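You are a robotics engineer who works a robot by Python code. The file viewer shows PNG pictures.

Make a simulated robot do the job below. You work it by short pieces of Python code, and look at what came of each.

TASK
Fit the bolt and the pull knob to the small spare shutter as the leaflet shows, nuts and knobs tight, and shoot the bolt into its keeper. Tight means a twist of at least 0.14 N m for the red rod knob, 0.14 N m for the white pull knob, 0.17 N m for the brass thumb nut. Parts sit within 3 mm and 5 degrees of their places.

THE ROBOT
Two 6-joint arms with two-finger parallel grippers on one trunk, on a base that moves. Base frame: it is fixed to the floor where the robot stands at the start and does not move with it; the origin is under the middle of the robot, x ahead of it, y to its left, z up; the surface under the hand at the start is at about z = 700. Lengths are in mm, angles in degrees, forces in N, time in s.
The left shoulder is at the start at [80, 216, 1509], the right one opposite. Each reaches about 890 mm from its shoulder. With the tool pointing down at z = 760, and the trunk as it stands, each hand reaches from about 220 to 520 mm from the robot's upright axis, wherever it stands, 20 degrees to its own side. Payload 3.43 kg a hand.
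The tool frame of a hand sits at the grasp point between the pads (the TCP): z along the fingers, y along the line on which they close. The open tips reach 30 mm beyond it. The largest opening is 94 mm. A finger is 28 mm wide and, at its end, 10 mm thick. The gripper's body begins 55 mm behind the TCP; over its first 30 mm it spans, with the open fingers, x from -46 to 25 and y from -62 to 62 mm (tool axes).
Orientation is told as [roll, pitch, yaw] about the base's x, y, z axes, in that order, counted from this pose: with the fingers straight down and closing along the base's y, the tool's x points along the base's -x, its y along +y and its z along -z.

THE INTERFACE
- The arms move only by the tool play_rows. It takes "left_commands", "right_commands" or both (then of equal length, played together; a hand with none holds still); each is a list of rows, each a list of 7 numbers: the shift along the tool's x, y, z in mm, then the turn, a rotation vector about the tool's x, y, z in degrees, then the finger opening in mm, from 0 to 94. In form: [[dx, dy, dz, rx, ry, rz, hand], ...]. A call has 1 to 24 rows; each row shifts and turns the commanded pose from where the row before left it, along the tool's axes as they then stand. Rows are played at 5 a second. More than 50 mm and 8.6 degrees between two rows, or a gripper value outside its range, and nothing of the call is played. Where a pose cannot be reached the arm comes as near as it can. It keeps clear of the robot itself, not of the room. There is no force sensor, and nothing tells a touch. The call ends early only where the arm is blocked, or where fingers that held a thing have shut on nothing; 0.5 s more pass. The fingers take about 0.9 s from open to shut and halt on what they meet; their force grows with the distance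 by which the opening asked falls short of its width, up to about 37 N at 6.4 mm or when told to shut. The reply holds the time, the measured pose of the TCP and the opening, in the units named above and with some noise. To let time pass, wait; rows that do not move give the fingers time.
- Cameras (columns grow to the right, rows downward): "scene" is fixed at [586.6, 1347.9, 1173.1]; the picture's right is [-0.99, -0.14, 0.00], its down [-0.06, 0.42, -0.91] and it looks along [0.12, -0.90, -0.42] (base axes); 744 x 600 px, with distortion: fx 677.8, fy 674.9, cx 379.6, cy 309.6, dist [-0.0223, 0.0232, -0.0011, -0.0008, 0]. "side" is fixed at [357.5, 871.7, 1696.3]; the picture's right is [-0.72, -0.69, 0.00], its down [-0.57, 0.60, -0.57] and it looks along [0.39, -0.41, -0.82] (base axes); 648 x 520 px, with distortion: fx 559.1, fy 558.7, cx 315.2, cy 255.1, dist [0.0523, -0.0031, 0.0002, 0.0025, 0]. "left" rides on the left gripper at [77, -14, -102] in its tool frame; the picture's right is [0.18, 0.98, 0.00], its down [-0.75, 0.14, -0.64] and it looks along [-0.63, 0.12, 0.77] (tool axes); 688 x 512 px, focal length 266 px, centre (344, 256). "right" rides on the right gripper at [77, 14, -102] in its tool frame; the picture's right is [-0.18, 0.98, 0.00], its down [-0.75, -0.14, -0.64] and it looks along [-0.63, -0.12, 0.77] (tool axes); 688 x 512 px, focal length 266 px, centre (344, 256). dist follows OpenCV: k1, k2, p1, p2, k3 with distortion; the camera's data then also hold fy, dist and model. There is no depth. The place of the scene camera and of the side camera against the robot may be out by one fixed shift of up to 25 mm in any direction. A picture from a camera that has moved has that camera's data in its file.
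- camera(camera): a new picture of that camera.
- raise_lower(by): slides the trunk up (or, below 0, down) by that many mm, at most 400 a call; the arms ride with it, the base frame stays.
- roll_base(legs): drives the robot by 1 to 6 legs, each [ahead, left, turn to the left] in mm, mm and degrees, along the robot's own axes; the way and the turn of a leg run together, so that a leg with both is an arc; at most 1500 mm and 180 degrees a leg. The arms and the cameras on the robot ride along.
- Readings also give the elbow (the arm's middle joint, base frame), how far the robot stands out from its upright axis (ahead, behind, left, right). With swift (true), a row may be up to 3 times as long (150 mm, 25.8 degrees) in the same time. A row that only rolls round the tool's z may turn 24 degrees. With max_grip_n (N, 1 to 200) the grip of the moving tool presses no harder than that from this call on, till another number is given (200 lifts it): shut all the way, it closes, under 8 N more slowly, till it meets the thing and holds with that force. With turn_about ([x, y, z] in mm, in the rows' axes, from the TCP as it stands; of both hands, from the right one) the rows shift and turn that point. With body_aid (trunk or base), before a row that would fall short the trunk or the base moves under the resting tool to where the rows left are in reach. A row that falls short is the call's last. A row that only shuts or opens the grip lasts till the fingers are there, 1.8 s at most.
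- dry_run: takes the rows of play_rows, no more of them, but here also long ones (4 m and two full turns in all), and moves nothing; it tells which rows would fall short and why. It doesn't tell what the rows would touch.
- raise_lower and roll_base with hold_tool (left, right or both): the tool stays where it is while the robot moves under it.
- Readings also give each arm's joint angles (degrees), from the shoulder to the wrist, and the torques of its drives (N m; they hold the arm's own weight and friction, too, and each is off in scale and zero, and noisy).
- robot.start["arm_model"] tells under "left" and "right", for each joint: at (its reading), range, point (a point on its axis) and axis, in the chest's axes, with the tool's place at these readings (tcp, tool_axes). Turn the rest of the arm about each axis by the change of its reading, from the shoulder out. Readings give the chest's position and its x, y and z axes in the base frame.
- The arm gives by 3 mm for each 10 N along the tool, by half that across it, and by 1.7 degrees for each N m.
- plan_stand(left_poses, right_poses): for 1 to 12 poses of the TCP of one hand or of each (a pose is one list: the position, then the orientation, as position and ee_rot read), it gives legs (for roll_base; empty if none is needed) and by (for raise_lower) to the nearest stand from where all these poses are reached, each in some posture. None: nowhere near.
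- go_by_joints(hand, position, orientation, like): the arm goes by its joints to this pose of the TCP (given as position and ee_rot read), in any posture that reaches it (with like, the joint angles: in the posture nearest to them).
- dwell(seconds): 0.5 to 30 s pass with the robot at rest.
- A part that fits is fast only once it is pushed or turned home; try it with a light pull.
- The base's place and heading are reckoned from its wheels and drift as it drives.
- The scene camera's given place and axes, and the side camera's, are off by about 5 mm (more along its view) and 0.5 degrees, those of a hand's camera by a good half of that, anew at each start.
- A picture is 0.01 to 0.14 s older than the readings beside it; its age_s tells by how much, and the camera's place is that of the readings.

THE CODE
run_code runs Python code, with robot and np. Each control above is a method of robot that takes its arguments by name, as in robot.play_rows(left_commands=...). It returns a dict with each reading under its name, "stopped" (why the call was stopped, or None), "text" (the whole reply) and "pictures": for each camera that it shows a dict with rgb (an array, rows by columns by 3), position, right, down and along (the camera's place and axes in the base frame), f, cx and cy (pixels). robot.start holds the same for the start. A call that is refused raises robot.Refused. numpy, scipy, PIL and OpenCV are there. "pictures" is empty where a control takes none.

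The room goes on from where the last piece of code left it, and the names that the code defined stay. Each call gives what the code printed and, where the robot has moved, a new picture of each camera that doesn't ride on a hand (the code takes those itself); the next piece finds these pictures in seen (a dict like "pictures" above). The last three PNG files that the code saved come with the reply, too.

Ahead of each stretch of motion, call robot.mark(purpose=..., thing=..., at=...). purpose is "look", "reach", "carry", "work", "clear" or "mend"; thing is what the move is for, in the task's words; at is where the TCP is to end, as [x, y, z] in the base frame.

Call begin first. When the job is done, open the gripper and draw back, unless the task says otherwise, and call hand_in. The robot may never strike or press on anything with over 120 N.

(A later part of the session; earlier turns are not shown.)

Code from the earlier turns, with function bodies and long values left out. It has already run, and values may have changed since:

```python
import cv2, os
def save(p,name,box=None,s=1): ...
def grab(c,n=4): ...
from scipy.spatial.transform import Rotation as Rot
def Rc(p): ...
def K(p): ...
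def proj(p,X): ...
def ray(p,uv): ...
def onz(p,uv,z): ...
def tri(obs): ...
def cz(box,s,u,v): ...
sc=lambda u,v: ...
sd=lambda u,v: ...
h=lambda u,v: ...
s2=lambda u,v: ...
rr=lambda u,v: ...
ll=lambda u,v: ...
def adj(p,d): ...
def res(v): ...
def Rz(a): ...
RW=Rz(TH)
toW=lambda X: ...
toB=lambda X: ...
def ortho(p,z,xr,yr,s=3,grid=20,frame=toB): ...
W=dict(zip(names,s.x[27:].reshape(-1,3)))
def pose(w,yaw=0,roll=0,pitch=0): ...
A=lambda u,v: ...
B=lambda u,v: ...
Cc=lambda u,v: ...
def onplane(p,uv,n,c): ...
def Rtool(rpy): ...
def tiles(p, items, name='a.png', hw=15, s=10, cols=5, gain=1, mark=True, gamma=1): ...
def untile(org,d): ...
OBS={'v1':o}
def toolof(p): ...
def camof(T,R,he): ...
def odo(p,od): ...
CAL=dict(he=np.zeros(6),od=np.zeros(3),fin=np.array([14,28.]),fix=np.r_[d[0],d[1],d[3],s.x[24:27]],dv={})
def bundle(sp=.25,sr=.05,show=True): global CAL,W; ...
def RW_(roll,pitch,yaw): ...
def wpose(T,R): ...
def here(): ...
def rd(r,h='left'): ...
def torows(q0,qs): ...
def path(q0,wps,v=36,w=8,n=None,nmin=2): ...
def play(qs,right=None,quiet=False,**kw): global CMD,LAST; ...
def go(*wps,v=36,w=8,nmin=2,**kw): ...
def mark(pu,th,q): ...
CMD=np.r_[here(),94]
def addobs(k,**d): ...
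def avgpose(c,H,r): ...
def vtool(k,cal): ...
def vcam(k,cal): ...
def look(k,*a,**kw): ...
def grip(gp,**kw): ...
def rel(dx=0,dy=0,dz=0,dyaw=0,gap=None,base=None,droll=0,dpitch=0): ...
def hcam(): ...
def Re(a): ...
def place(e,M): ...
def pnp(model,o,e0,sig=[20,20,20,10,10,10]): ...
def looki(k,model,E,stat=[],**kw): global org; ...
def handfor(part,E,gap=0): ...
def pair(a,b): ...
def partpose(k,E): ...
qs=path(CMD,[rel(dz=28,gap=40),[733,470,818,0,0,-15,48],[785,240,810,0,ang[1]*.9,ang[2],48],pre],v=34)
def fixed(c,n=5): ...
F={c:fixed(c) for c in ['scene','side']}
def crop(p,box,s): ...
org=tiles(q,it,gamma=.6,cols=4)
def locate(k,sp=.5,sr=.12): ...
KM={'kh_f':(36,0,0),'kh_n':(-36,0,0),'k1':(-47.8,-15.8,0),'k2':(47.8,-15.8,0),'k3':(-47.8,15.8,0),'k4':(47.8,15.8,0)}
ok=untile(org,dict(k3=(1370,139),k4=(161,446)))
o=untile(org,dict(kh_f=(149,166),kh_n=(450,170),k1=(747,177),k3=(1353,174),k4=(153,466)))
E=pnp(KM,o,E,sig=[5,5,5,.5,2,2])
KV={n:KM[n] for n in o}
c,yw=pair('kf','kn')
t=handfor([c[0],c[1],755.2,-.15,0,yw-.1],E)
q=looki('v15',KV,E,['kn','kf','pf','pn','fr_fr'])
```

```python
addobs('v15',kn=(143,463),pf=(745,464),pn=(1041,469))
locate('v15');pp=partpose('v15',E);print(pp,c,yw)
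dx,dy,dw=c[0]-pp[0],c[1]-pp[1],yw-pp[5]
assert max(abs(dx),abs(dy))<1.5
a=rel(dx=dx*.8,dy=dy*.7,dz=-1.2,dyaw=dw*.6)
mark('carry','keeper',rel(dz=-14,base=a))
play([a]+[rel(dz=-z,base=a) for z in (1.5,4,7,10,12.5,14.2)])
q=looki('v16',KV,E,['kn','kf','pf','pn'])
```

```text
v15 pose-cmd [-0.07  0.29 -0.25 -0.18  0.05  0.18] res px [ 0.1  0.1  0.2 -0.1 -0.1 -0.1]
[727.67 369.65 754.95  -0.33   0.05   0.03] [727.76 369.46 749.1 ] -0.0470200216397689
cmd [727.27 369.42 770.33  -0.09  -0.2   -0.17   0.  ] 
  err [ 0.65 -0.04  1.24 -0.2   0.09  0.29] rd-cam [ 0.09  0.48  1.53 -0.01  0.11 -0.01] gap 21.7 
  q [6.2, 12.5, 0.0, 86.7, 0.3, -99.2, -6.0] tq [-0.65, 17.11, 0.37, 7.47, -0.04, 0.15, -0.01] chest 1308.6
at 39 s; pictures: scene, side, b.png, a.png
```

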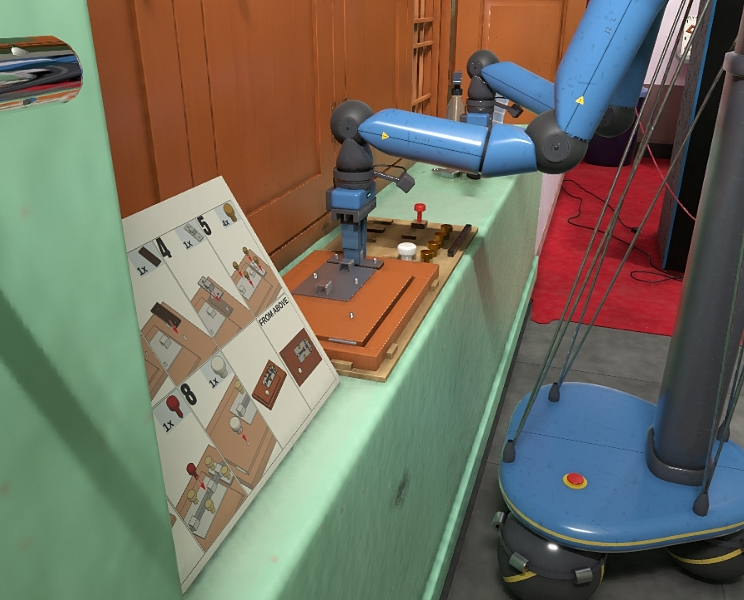

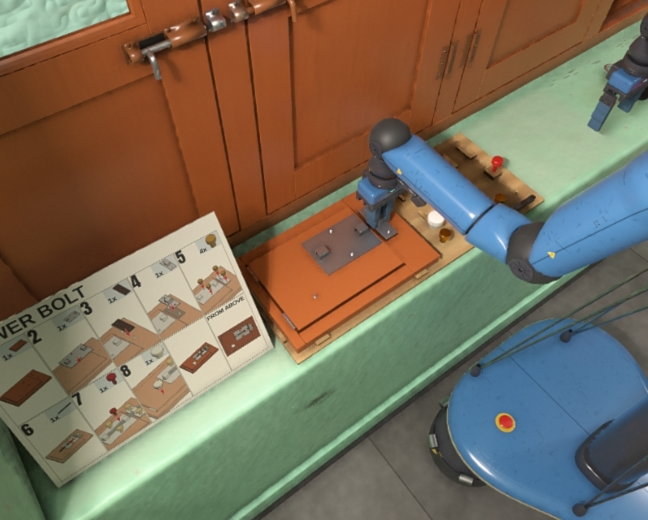

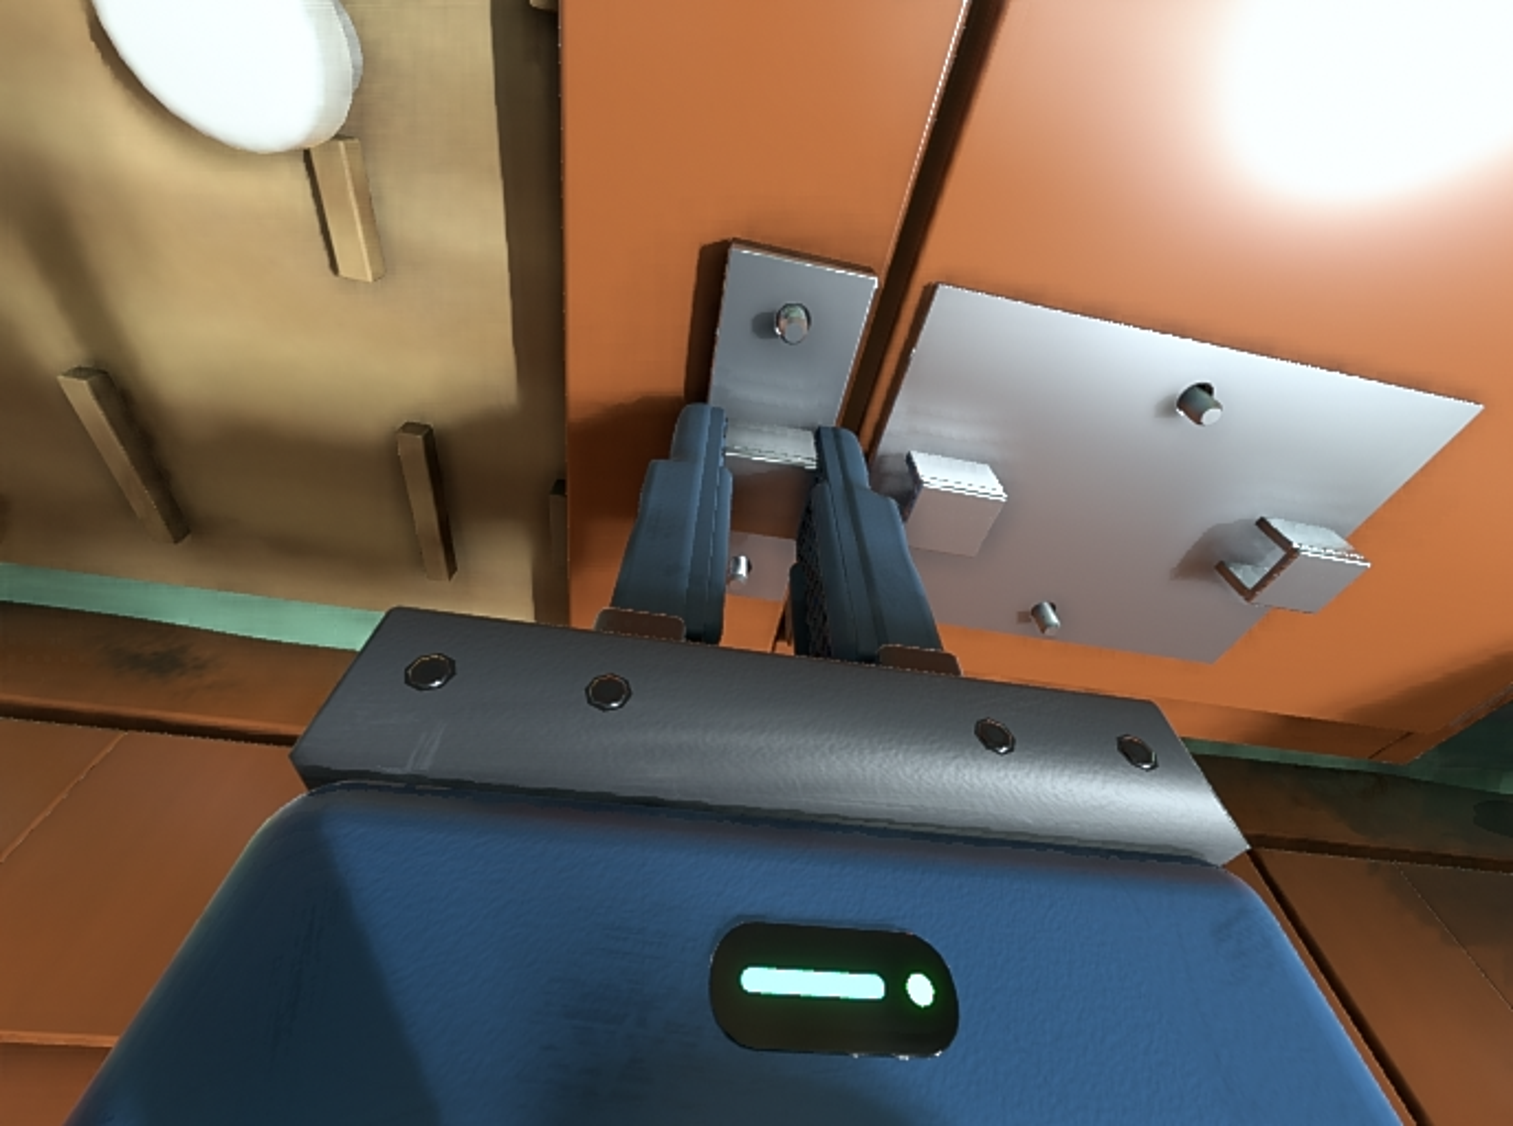

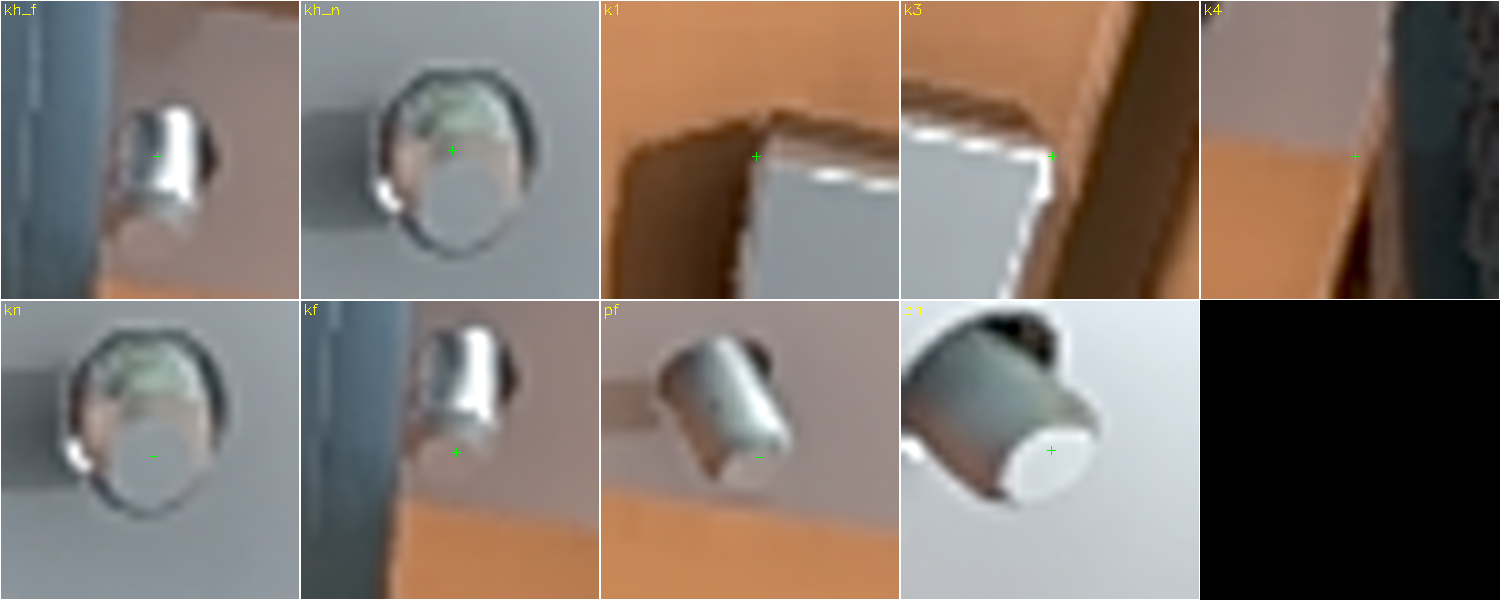

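```python
addobs('v16',kn=(151,465),kf=(450,459),pf=(750,468),pn=(1051,464))
locate('v16');print(partpose('v16',E))
save(np.hstack([ortho(vcam(k,CAL),736,(602,642),(253,293),12,5) for k in ['v2','v3','v5']]),'a.png')
q8=vcam('v8',CAL)
save(np.hstack([ortho(q8,736,(602,642),(143,183),12,5),ortho(q8,736,(602,642),(88,128),12,5),ortho(vcam('v2',CAL),736,(602,642),(198,238),12,5)]),'b.png')
def draw(p,polys,box,s,gamma=.7):
    im=crop(p,box,s);im=(255*(im/255.)**gamma).astype(np.uint8)
    for X in polys:
        U=(proj(p,X)-box[:2]+.5)*s-.5
        cv2.polylines(im,[np.round(U*16).astype(np.int32)],True,(0,255,0),1,cv2.LINE_AA,4)
    return im
def ring(c,r,n=36,a0=0): 
    a=np.radians(a0+np.arange(n)*360/n);return np.array(c,float)+np.c_[r*np.cos(a),r*np.sin(a),0*a]
n1=toW(W['n1']);n4=toW(W['n4']);print(n1,n4,toW(W['n2']),toW(W['n3']))
def nutpolys(n): return [toB(ring([n[0],n[1],z],r)) for z,r in [(736,12.5),(724,12.5),(708,7)]]
save(np.hstack([draw(vcam('v3',CAL),nutpolys(n1),(545,25,665,125),7),draw(q8,nutpolys(n4),(30,185,130,285),7)]),'c.png')
```

```text
v16 pose-cmd [ 0.16  0.29  0.9  -0.17  0.08  0.31] res px [-0.  -0.   0.1  0.   0.5 -0.1 -0.2 -0.1]
[727.96 369.53 740.7   -0.32   0.08   0.12]
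[622.13 273.04 736.16] [621.97 108.18 736.16] [622.03 218.09 736.16] [622.   163.17 736.17]
at 39 s; pictures: a.png, b.png, c.png
```

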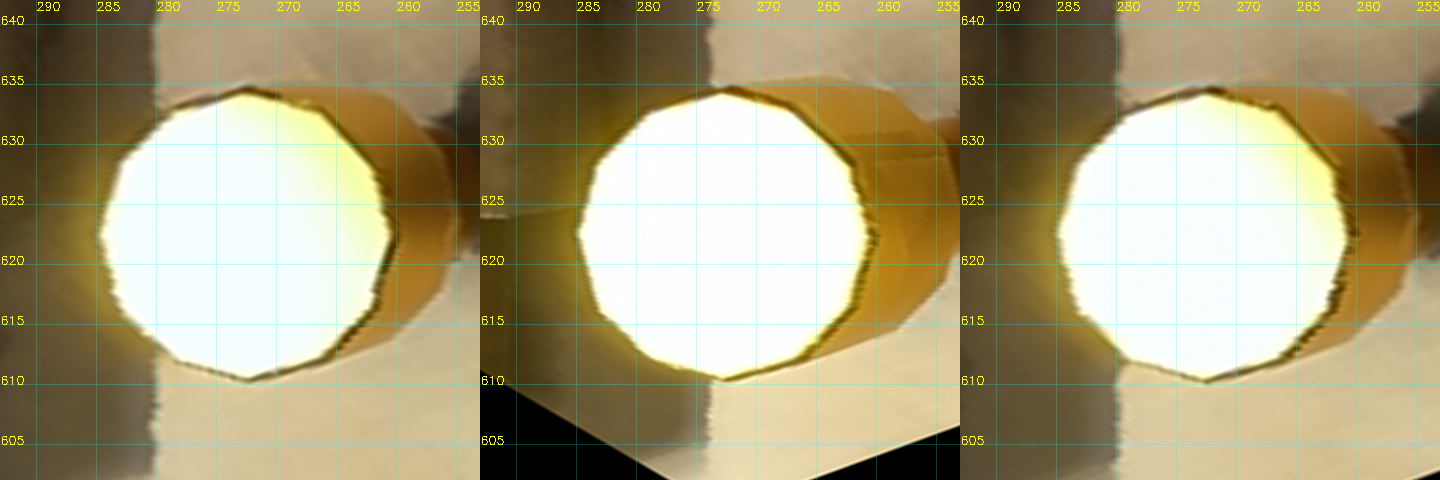

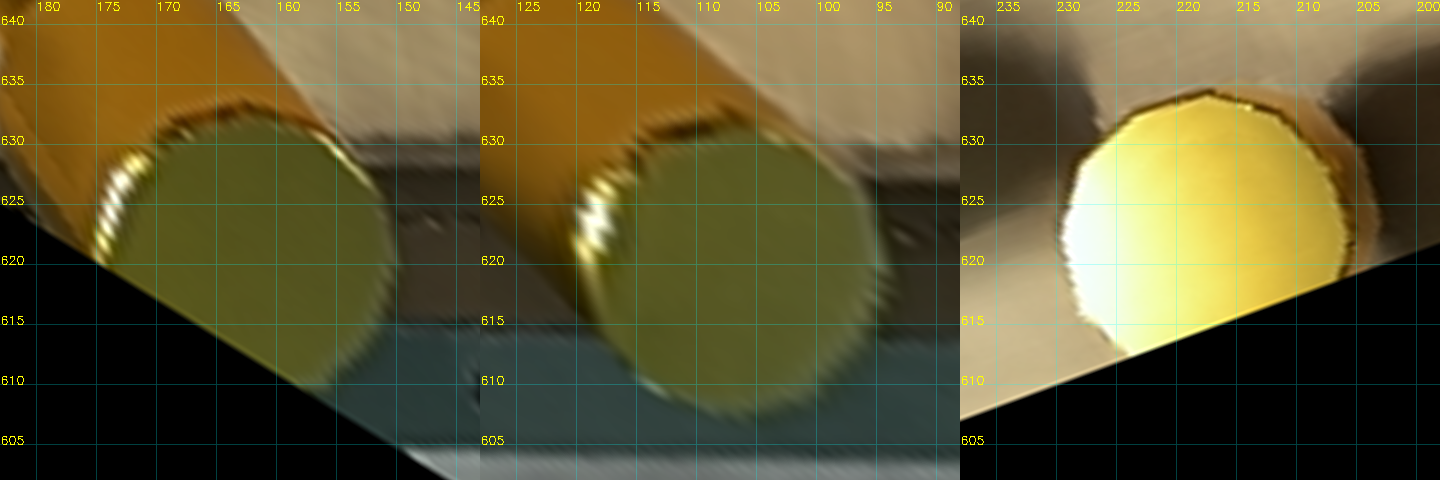

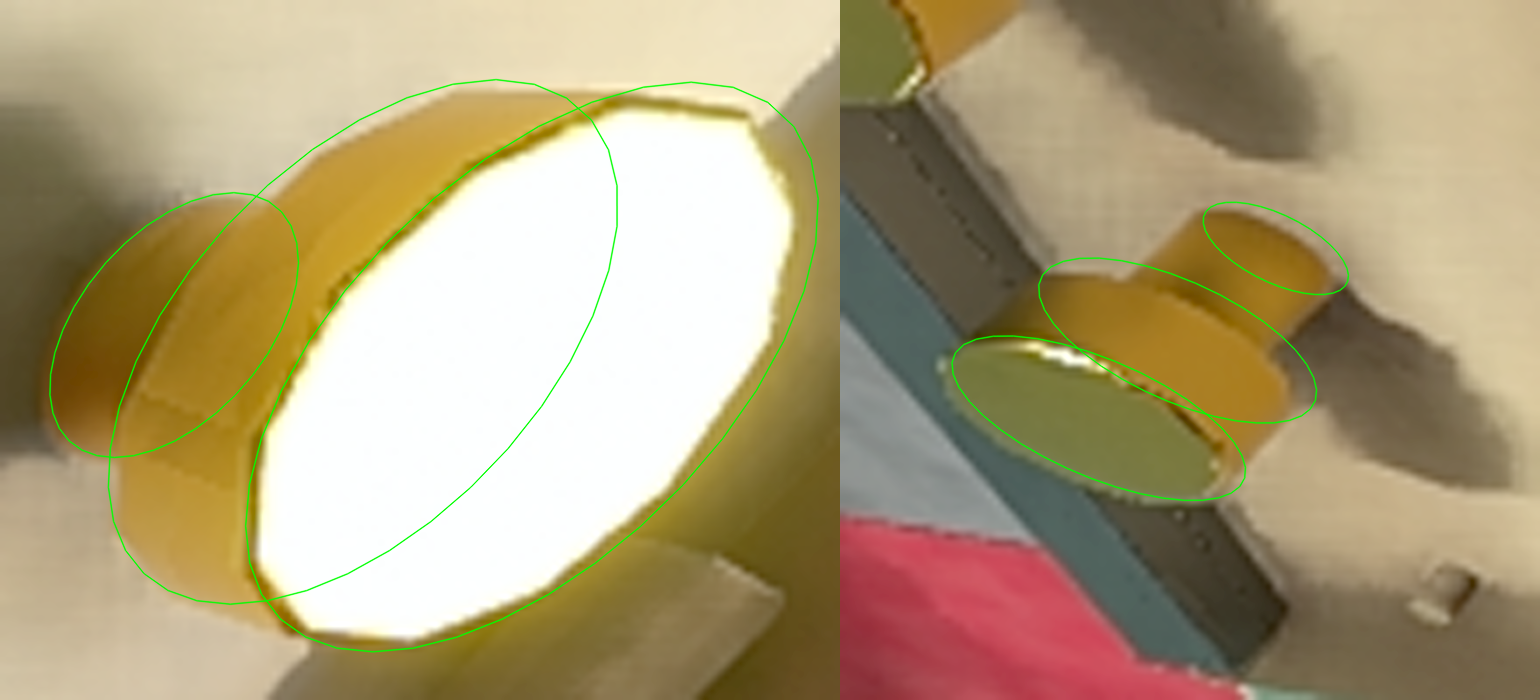

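```python
F['scene']=fixed('scene');save(F['scene'],'c.png',(320,150,430,270),8)
print([toW(onplane(F['scene'],(416,183),RW[:,1],y))-CMD[:3] for y in (340,355,370)])
NUT={'n1':(622.5,272.6),'n2':(622.4,217.7),'n3':(622.3,162.7),'n4':(622.3,107.7)}
mark('clear','keeper',rel(dz=28))
play([rel(gap=32,dz=.8)]*3,quiet=True)
x,y=NUT['n2'];mark('reach','brass thumb nut',[x,y,755.5])
go(rel(dz=24,gap=34),rel(dx=-14,dy=-20,dz=34,dyaw=8,gap=36),[x+6,y+9,795,0,0,70,36],[x,y,780,0,0,75,36],v=30)
q=look('v17',['rodh','kn','kf','pn','pf','fr_nr','lf_nr','fr_fr','n1','n2','n3','white'])
```

```text
[array([-98.7 , -29.42, 110.01]), array([-102.56,  -14.42,  113.9 ]), array([-106.41,    0.58,  117.78])]
cmd [622.4 217.7 780.    0.    0.   75.   36. ] 
  err [ 0.65 -0.23 -0.34  0.05 -0.26 -0.12] rd-cam [-1.41  1.57  0.24 -0.05 -0.04 -0.08] gap 35.5 
  q [-18.3, -1.7, 0.0, 105.6, -0.3, -103.9, 93.2] tq [-0.02, 12.07, 0.44, 8.08, 0.12, 0.0, -0.08] chest 1308.6
at 43 s; pictures: scene, side, c.png, b.png, a.png
```

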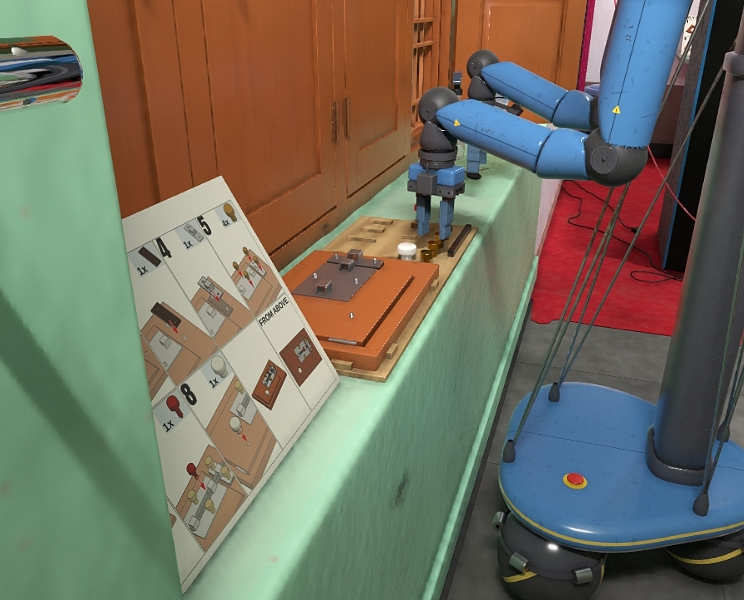

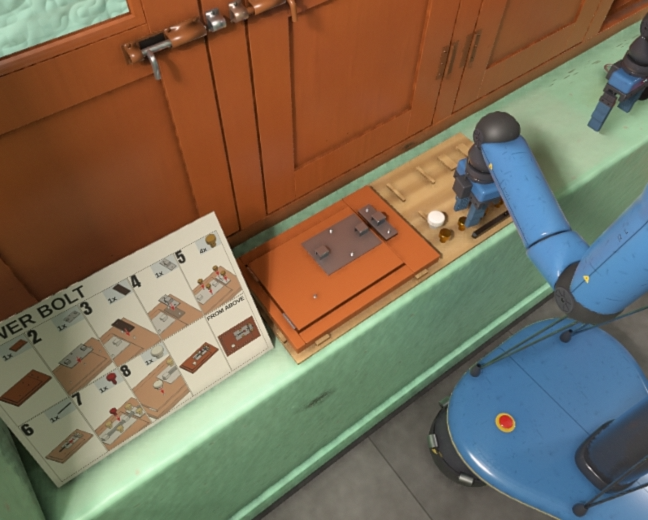

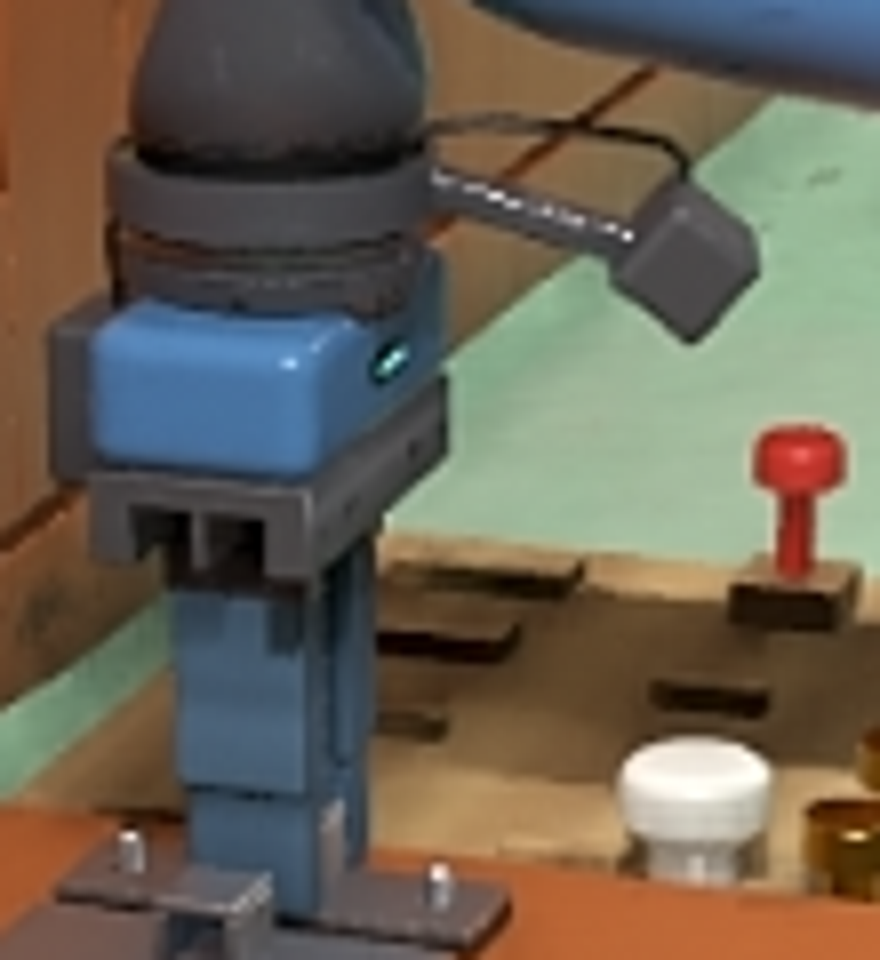

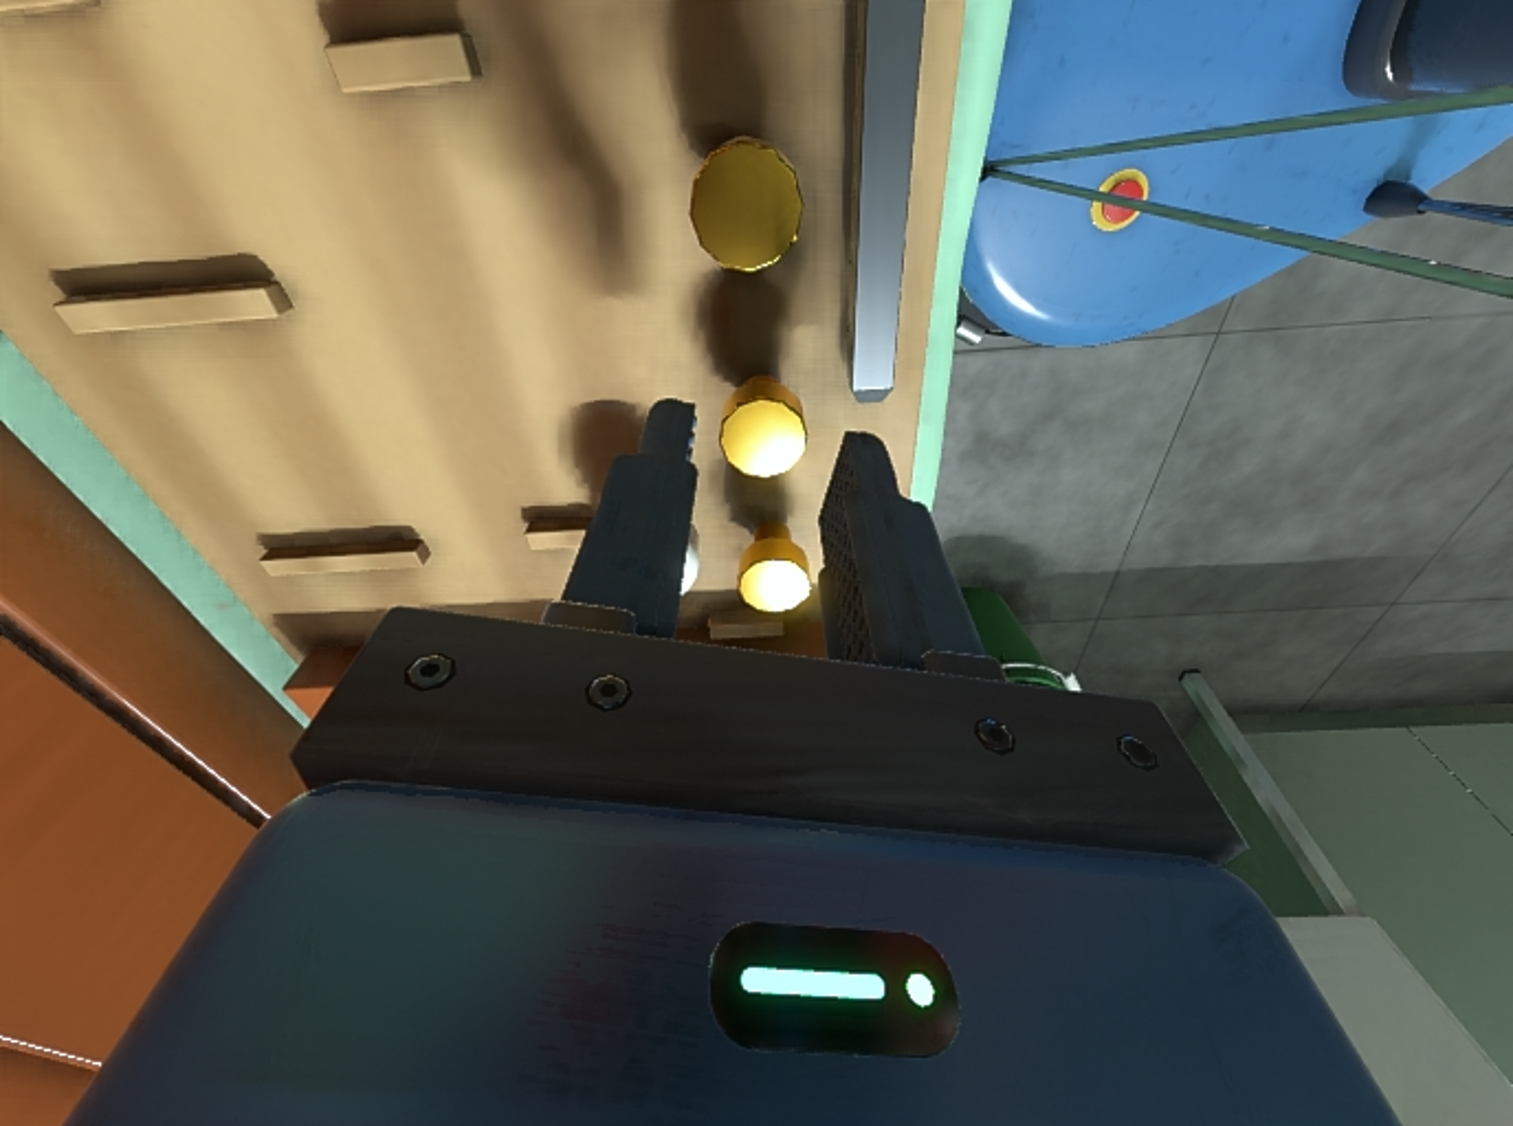

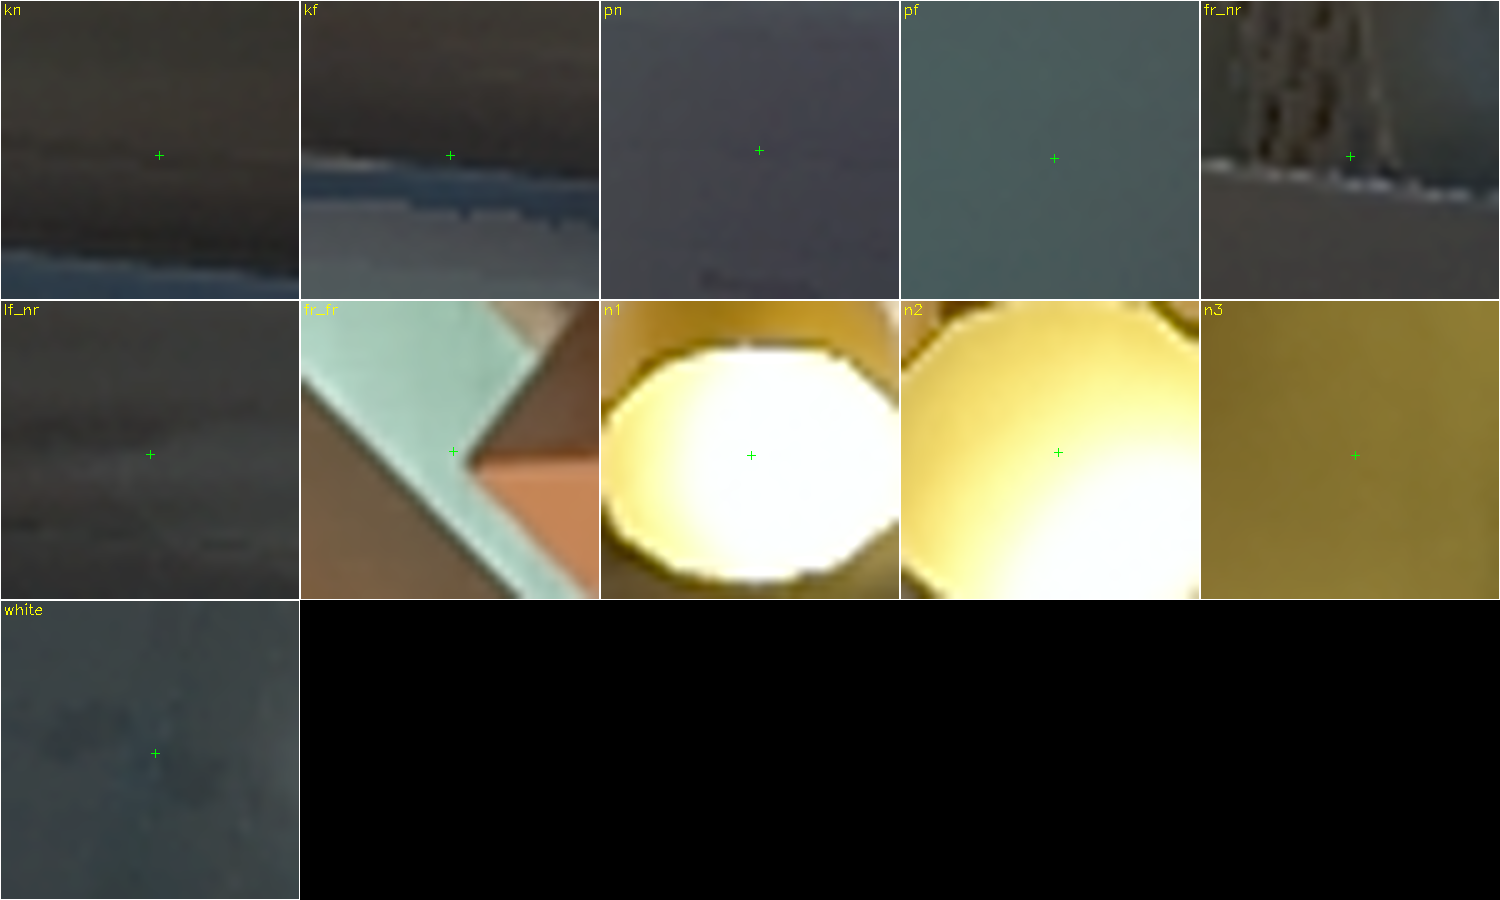

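```python
from scipy.ndimage import map_coordinates
from scipy.optimize import minimize
def samp(p,U):
    return np.stack([map_coordinates(p['rgb'][...,i].astype(np.float32),[U[...,1],U[...,0]],order=1,mode='nearest') for i in range(3)],-1)
def fitpoly(p,x,y,z,a,frame=toB,ap=11.5,rng=2.0,arng=0,fitz=0,n=12):
    # edge of the flat top: apothem ap, flats' normals at a+360k/n
    img=[np.sqrt(p['rgb'][...,i].astype(np.float32)) for i in range(3)]
    def score(v):
        A=np.radians(v[3]+np.arange(n)*360/n)[:,None];t=np.linspace(-.8,.8,5)[None,:]*ap*np.tan(np.pi/n)
        I=[]
        for d_ in(-.35,.35):
            X=np.stack([v[0]+(ap+d_)*np.cos(A)-t*np.sin(A),v[1]+(ap+d_)*np.sin(A)+t*np.cos(A),v[2]+0*A*t],-1)
            U=proj(p,frame(X));I.append(np.stack([map_coordinates(c,[U[...,1],U[...,0]],order=1,mode='nearest') for c in img],-1))
        return -np.sqrt(np.linalg.norm(I[0]-I[1],axis=-1)).mean()
    G=[(x+i,y+j,z,a+k) for i in np.arange(-rng,rng+.01,.4) for j in np.arange(-rng,rng+.01,.4) for k in (np.arange(-arng,arng+.1,5) if arng else [0])]
    b=np.array(min(G,key=score));m=np.array([1,1,fitz,8.])
    s=minimize(lambda e:score(b+e*m),np.zeros(4),method='Nelder-Mead',options=dict(initial_simplex=np.r_[[np.zeros(4)],np.eye(4)*.3],xatol=.01,fatol=1e-4))
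    return b+s.x*m,-s.fun
def showpoly(p,v,frame=toB,ap=11.5,n=12,hw=20,s=10):
    im=ortho(p,v[2],(v[0]-hw,v[0]+hw),(v[1]-hw,v[1]+hw),s,0,frame)[:2*hw*s,:2*hw*s].copy();im=(255*(im/255.)**.7).astype(np.uint8)
    for X in ring([0,0,0],ap/np.cos(np.pi/n),n,v[3]+180/n): cv2.drawMarker(im,(int(round((hw-X[1])*s)),int(round((hw-X[0])*s))),(0,0,255),cv2.MARKER_CROSS,7,1)
    return im
ims=[]
for k,n in [('v17','n1'),('v17','n2'),('v17','n3'),('v2','n1'),('v3','n1'),('v5','n1')]:
    q=vcam(k,CAL);v,sc_=fitpoly(q,*NUT[n],736,15);print(k,n,v,sc_);ims.append(showpoly(q,v));OBS.setdefault(k,{})[n]=tuple(proj(q,toB(v[:3])))
save(np.vstack([np.hstack(ims[:3]),np.hstack(ims[3:])]),'a.png')
addobs('v17',fr_fr=(464,467))
bundle(sp=.5,sr=.1,show=['kn','kf','pn','pf','w','n1','n2','n3','n4','rodh','white','red']);print();locate('v17')
```

```text
v17 n1 [622.06 274.48 736.    18.08] 2.4759202003479004
v17 n2 [621.91 219.53 736.    16.05] 2.6538429260253906
v17 n3 [621.95 164.45 736.    17.51] 2.0486629009246826
v2 n1 [622.39 272.57 736.    15.38] 2.915846347808838
v3 n1 [622.41 272.82 736.    14.37] 3.2488059997558594
v5 n1 [622.36 272.73 736.    14.09] 2.9440367221832275
v1 rms 0.38 dv [-0.07 -0.22  0.08  0.    0.04  0.07] {'pl_fr': array([ 1. , -0.1]), 'gr_fl': array([-1.6,  0.1])}
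left rms 0.31 dv [-0.04  0.02 -0.05  0.08  0.01 -0.06] {}
v2 rms 0.21 dv [-0.33  0.29 -0.1  -0.01 -0.03 -0.16] {}
v3 rms 0.22 dv [ 0.02 -0.72  0.15  0.07 -0.02 -0.02] {}
v5 rms 0.32 dv [-0.23  0.18  0.28  0.06 -0.01 -0.03] {}
v6 rms 0.19 dv [ 0.19 -0.17 -0.6   0.05  0.02  0.06] {}
v7 rms 0.24 dv [ 0.68  0.09  0.14 -0.01 -0.   -0.02] {}
v8 rms 0.52 dv [ 0.53  0.79  0.07  0.03  0.05 -0.24] {'rodh': array([0.1, 1.3]), 'tray_nr': array([-1.5, -1.1])}
v9 rms 0.27 dv [ 0.03  0.26  0.04  0.04 -0.   -0.02] {'c1': array([-1.1,  0. ])}
v10 rms 0.09 dv [ 0.19  0.16  0.06 -0.   -0.01  0.05] {}
v11 rms 0.23 dv [-0.13 -0.25  0.23 -0.08  0.02 -0.04] {}
v12 rms 0.15 dv [-0.12 -0.31  0.03 -0.01  0.02  0.02] {}
v13 rms 0.20 dv [ 0.47 -0.29  0.39 -0.01 -0.03  0.03] {}
v14 rms 0.06 dv [-0.62  0.22 -0.11 -0.   -0.    0.04] {}
v15 rms 0.08 dv [-0.23  0.43 -0.15 -0.01  0.01  0.03] {}
v16 rms 0.17 dv [-0.18  0.15 -0.31 -0.03 -0.01  0.07] {}
v17 rms 0.05 dv [ 0.01 -0.92 -0.28 -0.02  0.01 -0.04] {}
fin [0.11 0.54] fin [0. 2.] fin [ 0.2  -0.12] fin [-0.27  0.08] fin [1.13 0.49] fin [-0.18 -0.36] fin [-0.87 -0.27] fin [1.48 0.56] fin [-0.58 -0.43] fin [-0.85 -0.17] 
cost 126.0812419918738 662 he [-2.19 -0.73 -1.3   0.1   0.13  0.07] +- [0.3  0.24 1.77 0.07 0.08 0.08] od [ 2.6  -1.5  -0.27] fin [13.74 27.58]
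kn [691.74 369.48 749.52]; kf [763.71 369.3  749.51]; pn [692.22 467.44 749.24]; pf [764.21 467.19 749.19]; w [657.   587.58 745.86]; n1 [622.29 272.88 736.42]; n2 [622.03 218.22 736.42]; n3 [622.01 163.3  736.43]; n4 [621.88 108.29 736.42]; rodh [588.77 122.91 722.39]; white [663.71 260.71 738.98]; red [694.47  48.64 757.93]; 
v17 pose-cmd [ 0.14 -0.53 -0.43  0.01 -0.15 -0.15] res px [-0.1 -0.1  0.  -0.   0.  -0.  -0.  -0.1]
at 43 s; pictures: a.png
```

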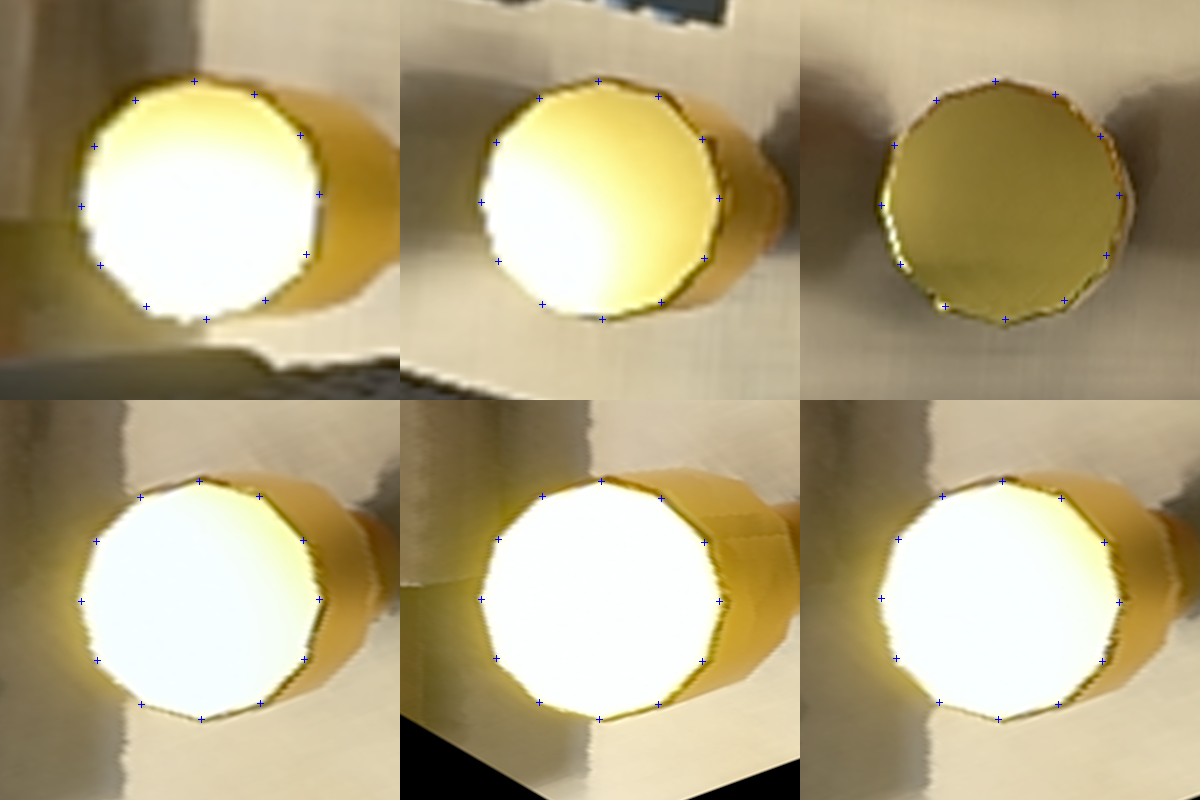

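```python
x,y,z=toW(W['n2']);mark('reach','brass thumb nut',[x,y,755.5])
go([x-.1,y+.4,755.2,0,0.1,75.5,35],v=10)
grip(0,max_grip_n=15)
ident=lambda X:X
def inhand(q,x=0,y=0,z=-19.3,a=0,name='a.png',**kw):
    p=hcam();p['rgb']=q['rgb'];v,s_=fitpoly(p,x,y,z,a,ident,**kw);print('nut top in hand',v,round(s_,2))
    im=showpoly(p,v,ident,hw=25,s=12,ap=kw.get('ap',11.5),n=kw.get('n',12));c=crop(q,(290,140,410,260),5)
    if name: save(np.hstack([im,c]),name)
    return v
q=look('v18');v=inhand(q)
```

```text
cmd [621.93 218.62 755.2    0.     0.1   75.5   35.  ] 
  err [ 0.36 -1.53  0.65  0.05 -0.42 -0.19] rd-cam [-1.52  0.58  0.75  0.05  0.02  0.09] gap 35.5 
  q [-18.2, -2.1, 0.0, 101.6, -0.3, -99.5, 93.5] tq [-0.29, 11.36, 0.39, 8.72, 0.04, -0.01, -0.06] chest 1308.5
cmd [621.93 218.62 755.2    0.     0.1   75.5    0.  ] 
  err [ 0.98 -0.72 -0.81 -0.1  -0.19 -0.26] rd-cam [-1.77 -0.06  1.71  0.    0.09  0.06] gap 23.8 
  q [-18.0, -2.1, 0.0, 101.5, 0.0, -99.3, 93.4] tq [-0.7, 11.86, 0.43, 8.57, 0.02, -0.02, 0.0] chest 1308.5
nut top in hand [  1.19   0.28 -19.3   -0.8 ] 2.39
at 46 s; pictures: scene, side, b.png, a.png
```

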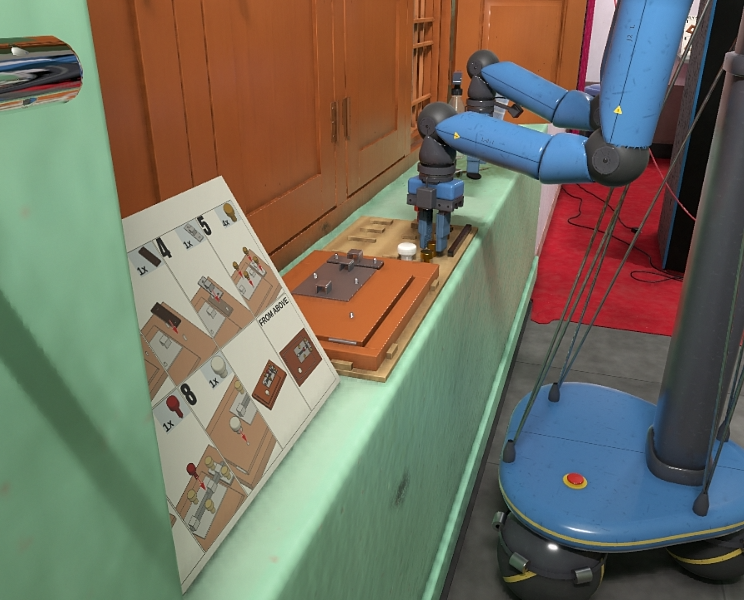

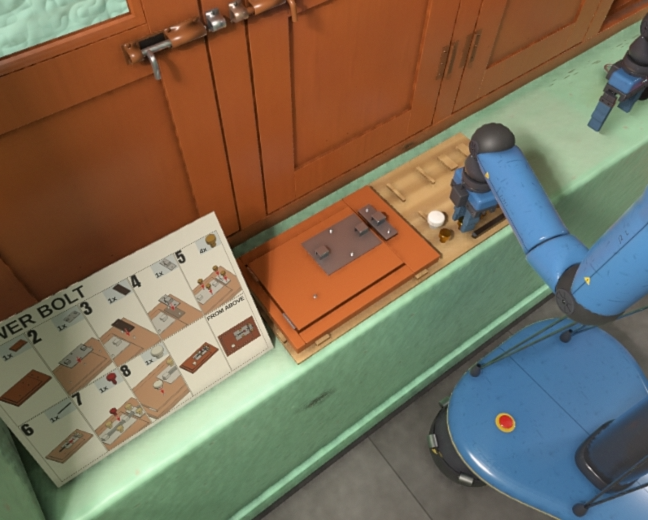

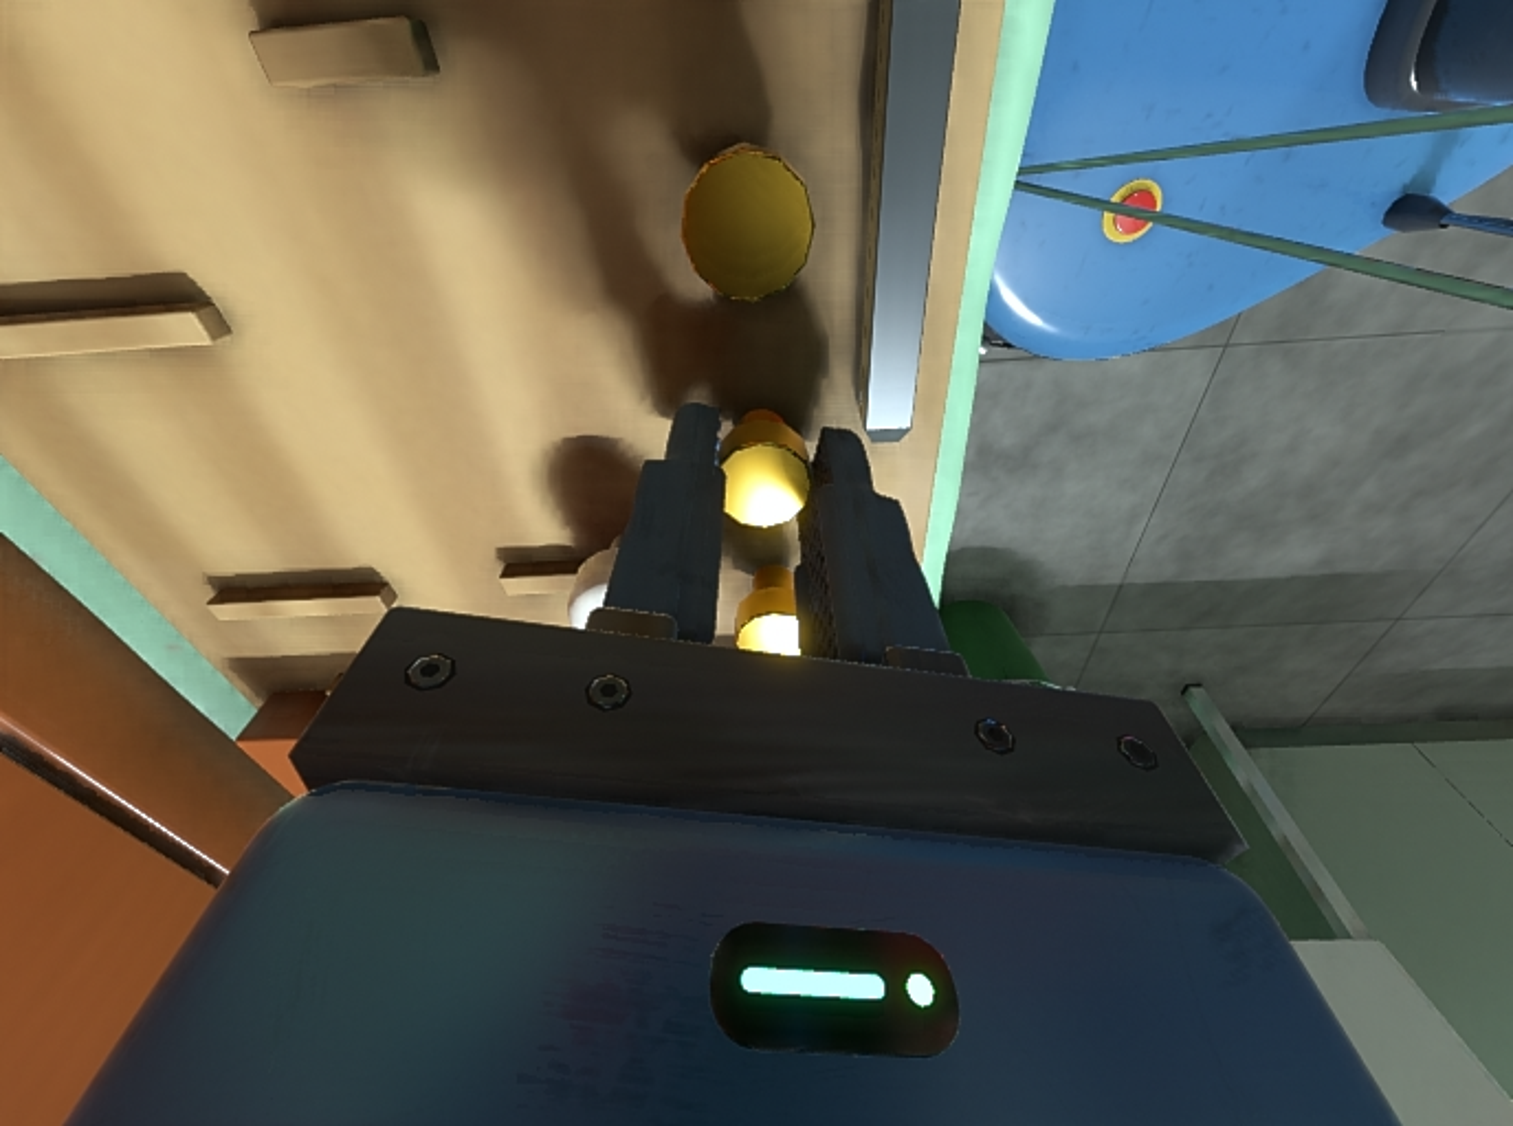

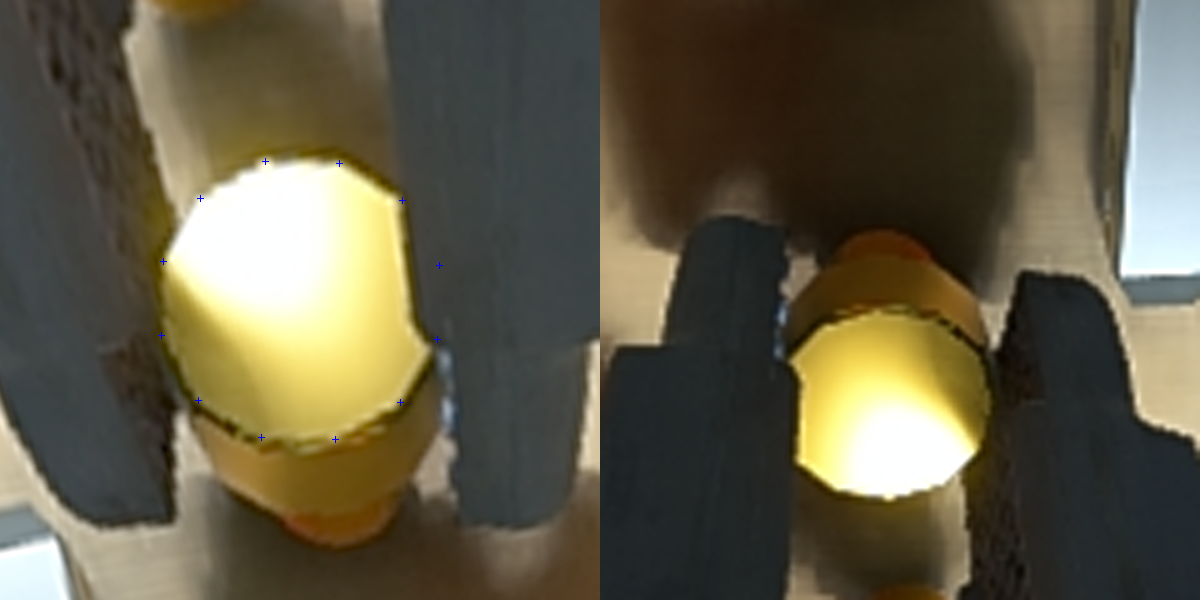

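```python
n3=toW(W['n3']);v3_,_=fitpoly(q,*n3,16);OBS['v18']={'n3':tuple(proj(q,toB(v3_[:3]))),'fr_fr':Cc(236,741)}
H=locate('v18');print((toW(W['n2'])-H[:3])@Re(H[3:]))
EN=np.array([.8,.1,-18.8,0,0,0])
def over(stud,yaw,zb,E,h=28):  # hand pose with the part's bottom at height zb over the stud
    s_=toW(W[stud]);return handfor([s_[0],s_[1],zb+h,0,0,yaw],E)
t=over('pn',183,766);print(t)
mark('carry','brass thumb nut',rel(dz=-18,base=t))
qs=path(CMD,[rel(dz=20),rel(dx=3,dy=14,dz=60,dyaw=9),rel(dx=-3,dy=-12,dz=6,dyaw=-4,base=t),t],v=26)
print(len(qs),robot.dry_run(left_commands=torows(CMD,qs))['text'])
play(qs)
q=look('v19',['kn','kf','pn','pf','w','lf_nr','fr_nr','lf_nl','fr_nl']);v=inhand(q,z=-18.8,name='c.png')
```

```text
v18 pose-cmd [ 0.94 -0.52 -0.25 -0.02 -0.04 -0.27] res px [-0.1  0.1 -0.1 -0.4]
[ -0.08   0.85 -18.53]
Traceback (most recent call last):
  File "code43", line 7, in <module>
    t=over('pn',183,766);print(t)
TypeError: over() missing 1 required positional argument: 'E'
at 46 s; pictures: none, as the robot has not moved
```

```python
EN=np.array([.6,.1,-18.5,0,0,0])
t=over('pn',183,766,EN);print(t)
mark('carry','brass thumb nut',rel(dz=-18,base=t))
qs=path(CMD,[rel(dz=20),rel(dx=3,dy=14,dz=58,dyaw=9),rel(dx=-3,dy=-12,dz=6,dyaw=-4,base=t),t],v=26)
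print(len(qs),robot.dry_run(left_commands=torows(CMD,qs))['text'])
play(qs)
q=look('v19',['kn','kf','pn','pf','w','lf_nr','fr_nr','lf_nl','fr_nl']);v=inhand(q,z=-18.5,name='c.png')
```

```text
[ 692.81  467.57  812.5     0.      0.   -177.      0.  ]
Traceback (most recent call last):
  File "code44", line 6, in <module>
    print(len(qs),robot.dry_run(left_commands=torows(CMD,qs))['text'])
                  ~~~~~~~~~~~~~^^^^^^^^^^^^^^^^^^^^^^^^^^^^^^
Refused: the rows must be a list of 1 to 24 entries
at 46 s; pictures: none, as the robot has not moved
```

```python
def handfor(part,E,gap=0):
    part=np.asarray(part,float);Rh=Re(part[3:6])@Re(E[3:6]).T
    q=np.r_[part[:3]-Rh@E[:3],Rot.from_matrix(Rh).as_euler('xyz',degrees=True),gap]
    q[5]=part[5]+(q[5]-part[5]+180)%360-180;return q
def ok_(qs):
    for i in range(0,1):
        st=max(1,int(np.ceil(len(qs)/24)));t_=robot.dry_run(left_commands=torows(CMD,list(qs)[::-1][::st][::-1]))['text']
    assert t_=='every row is in reach',t_
    return qs
t=over('pn',183,766,EN);print(t)
mark('carry','brass thumb nut',rel(dz=-18,base=t))
play(ok_(path(CMD,[rel(dz=20),rel(dx=3,dy=14,dz=58,dyaw=9),rel(dx=-3,dy=-12,dz=6,dyaw=-4,base=t),t],v=26)))
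q=look('v19',['kn','kf','pn','pf','w','lf_nr','fr_nr','lf_nl','fr_nl']);v=inhand(q,z=-18.5,name='c.png')
```

```text
[692.81 467.57 812.5    0.     0.   183.     0.  ]
cmd [692.81 467.57 812.5    0.     0.   183.     0.  ] 
  err [-0.59 -0.39  0.02 -0.39  0.06  0.23] rd-cam [ 0.73 -0.18  1.68 -0.01  0.14  0.17] gap 23.8 
  q [19.7, 11.1, 0.0, 96.0, -0.3, -106.9, 163.5] tq [0.37, 18.42, 0.44, 8.41, 0.04, 0.01, -0.06] chest 1308.5
nut top in hand [  0.37  -0.14 -18.5   -0.9 ] 1.55
at 50 s; pictures: scene, side, b.png, a.png, c.png
```

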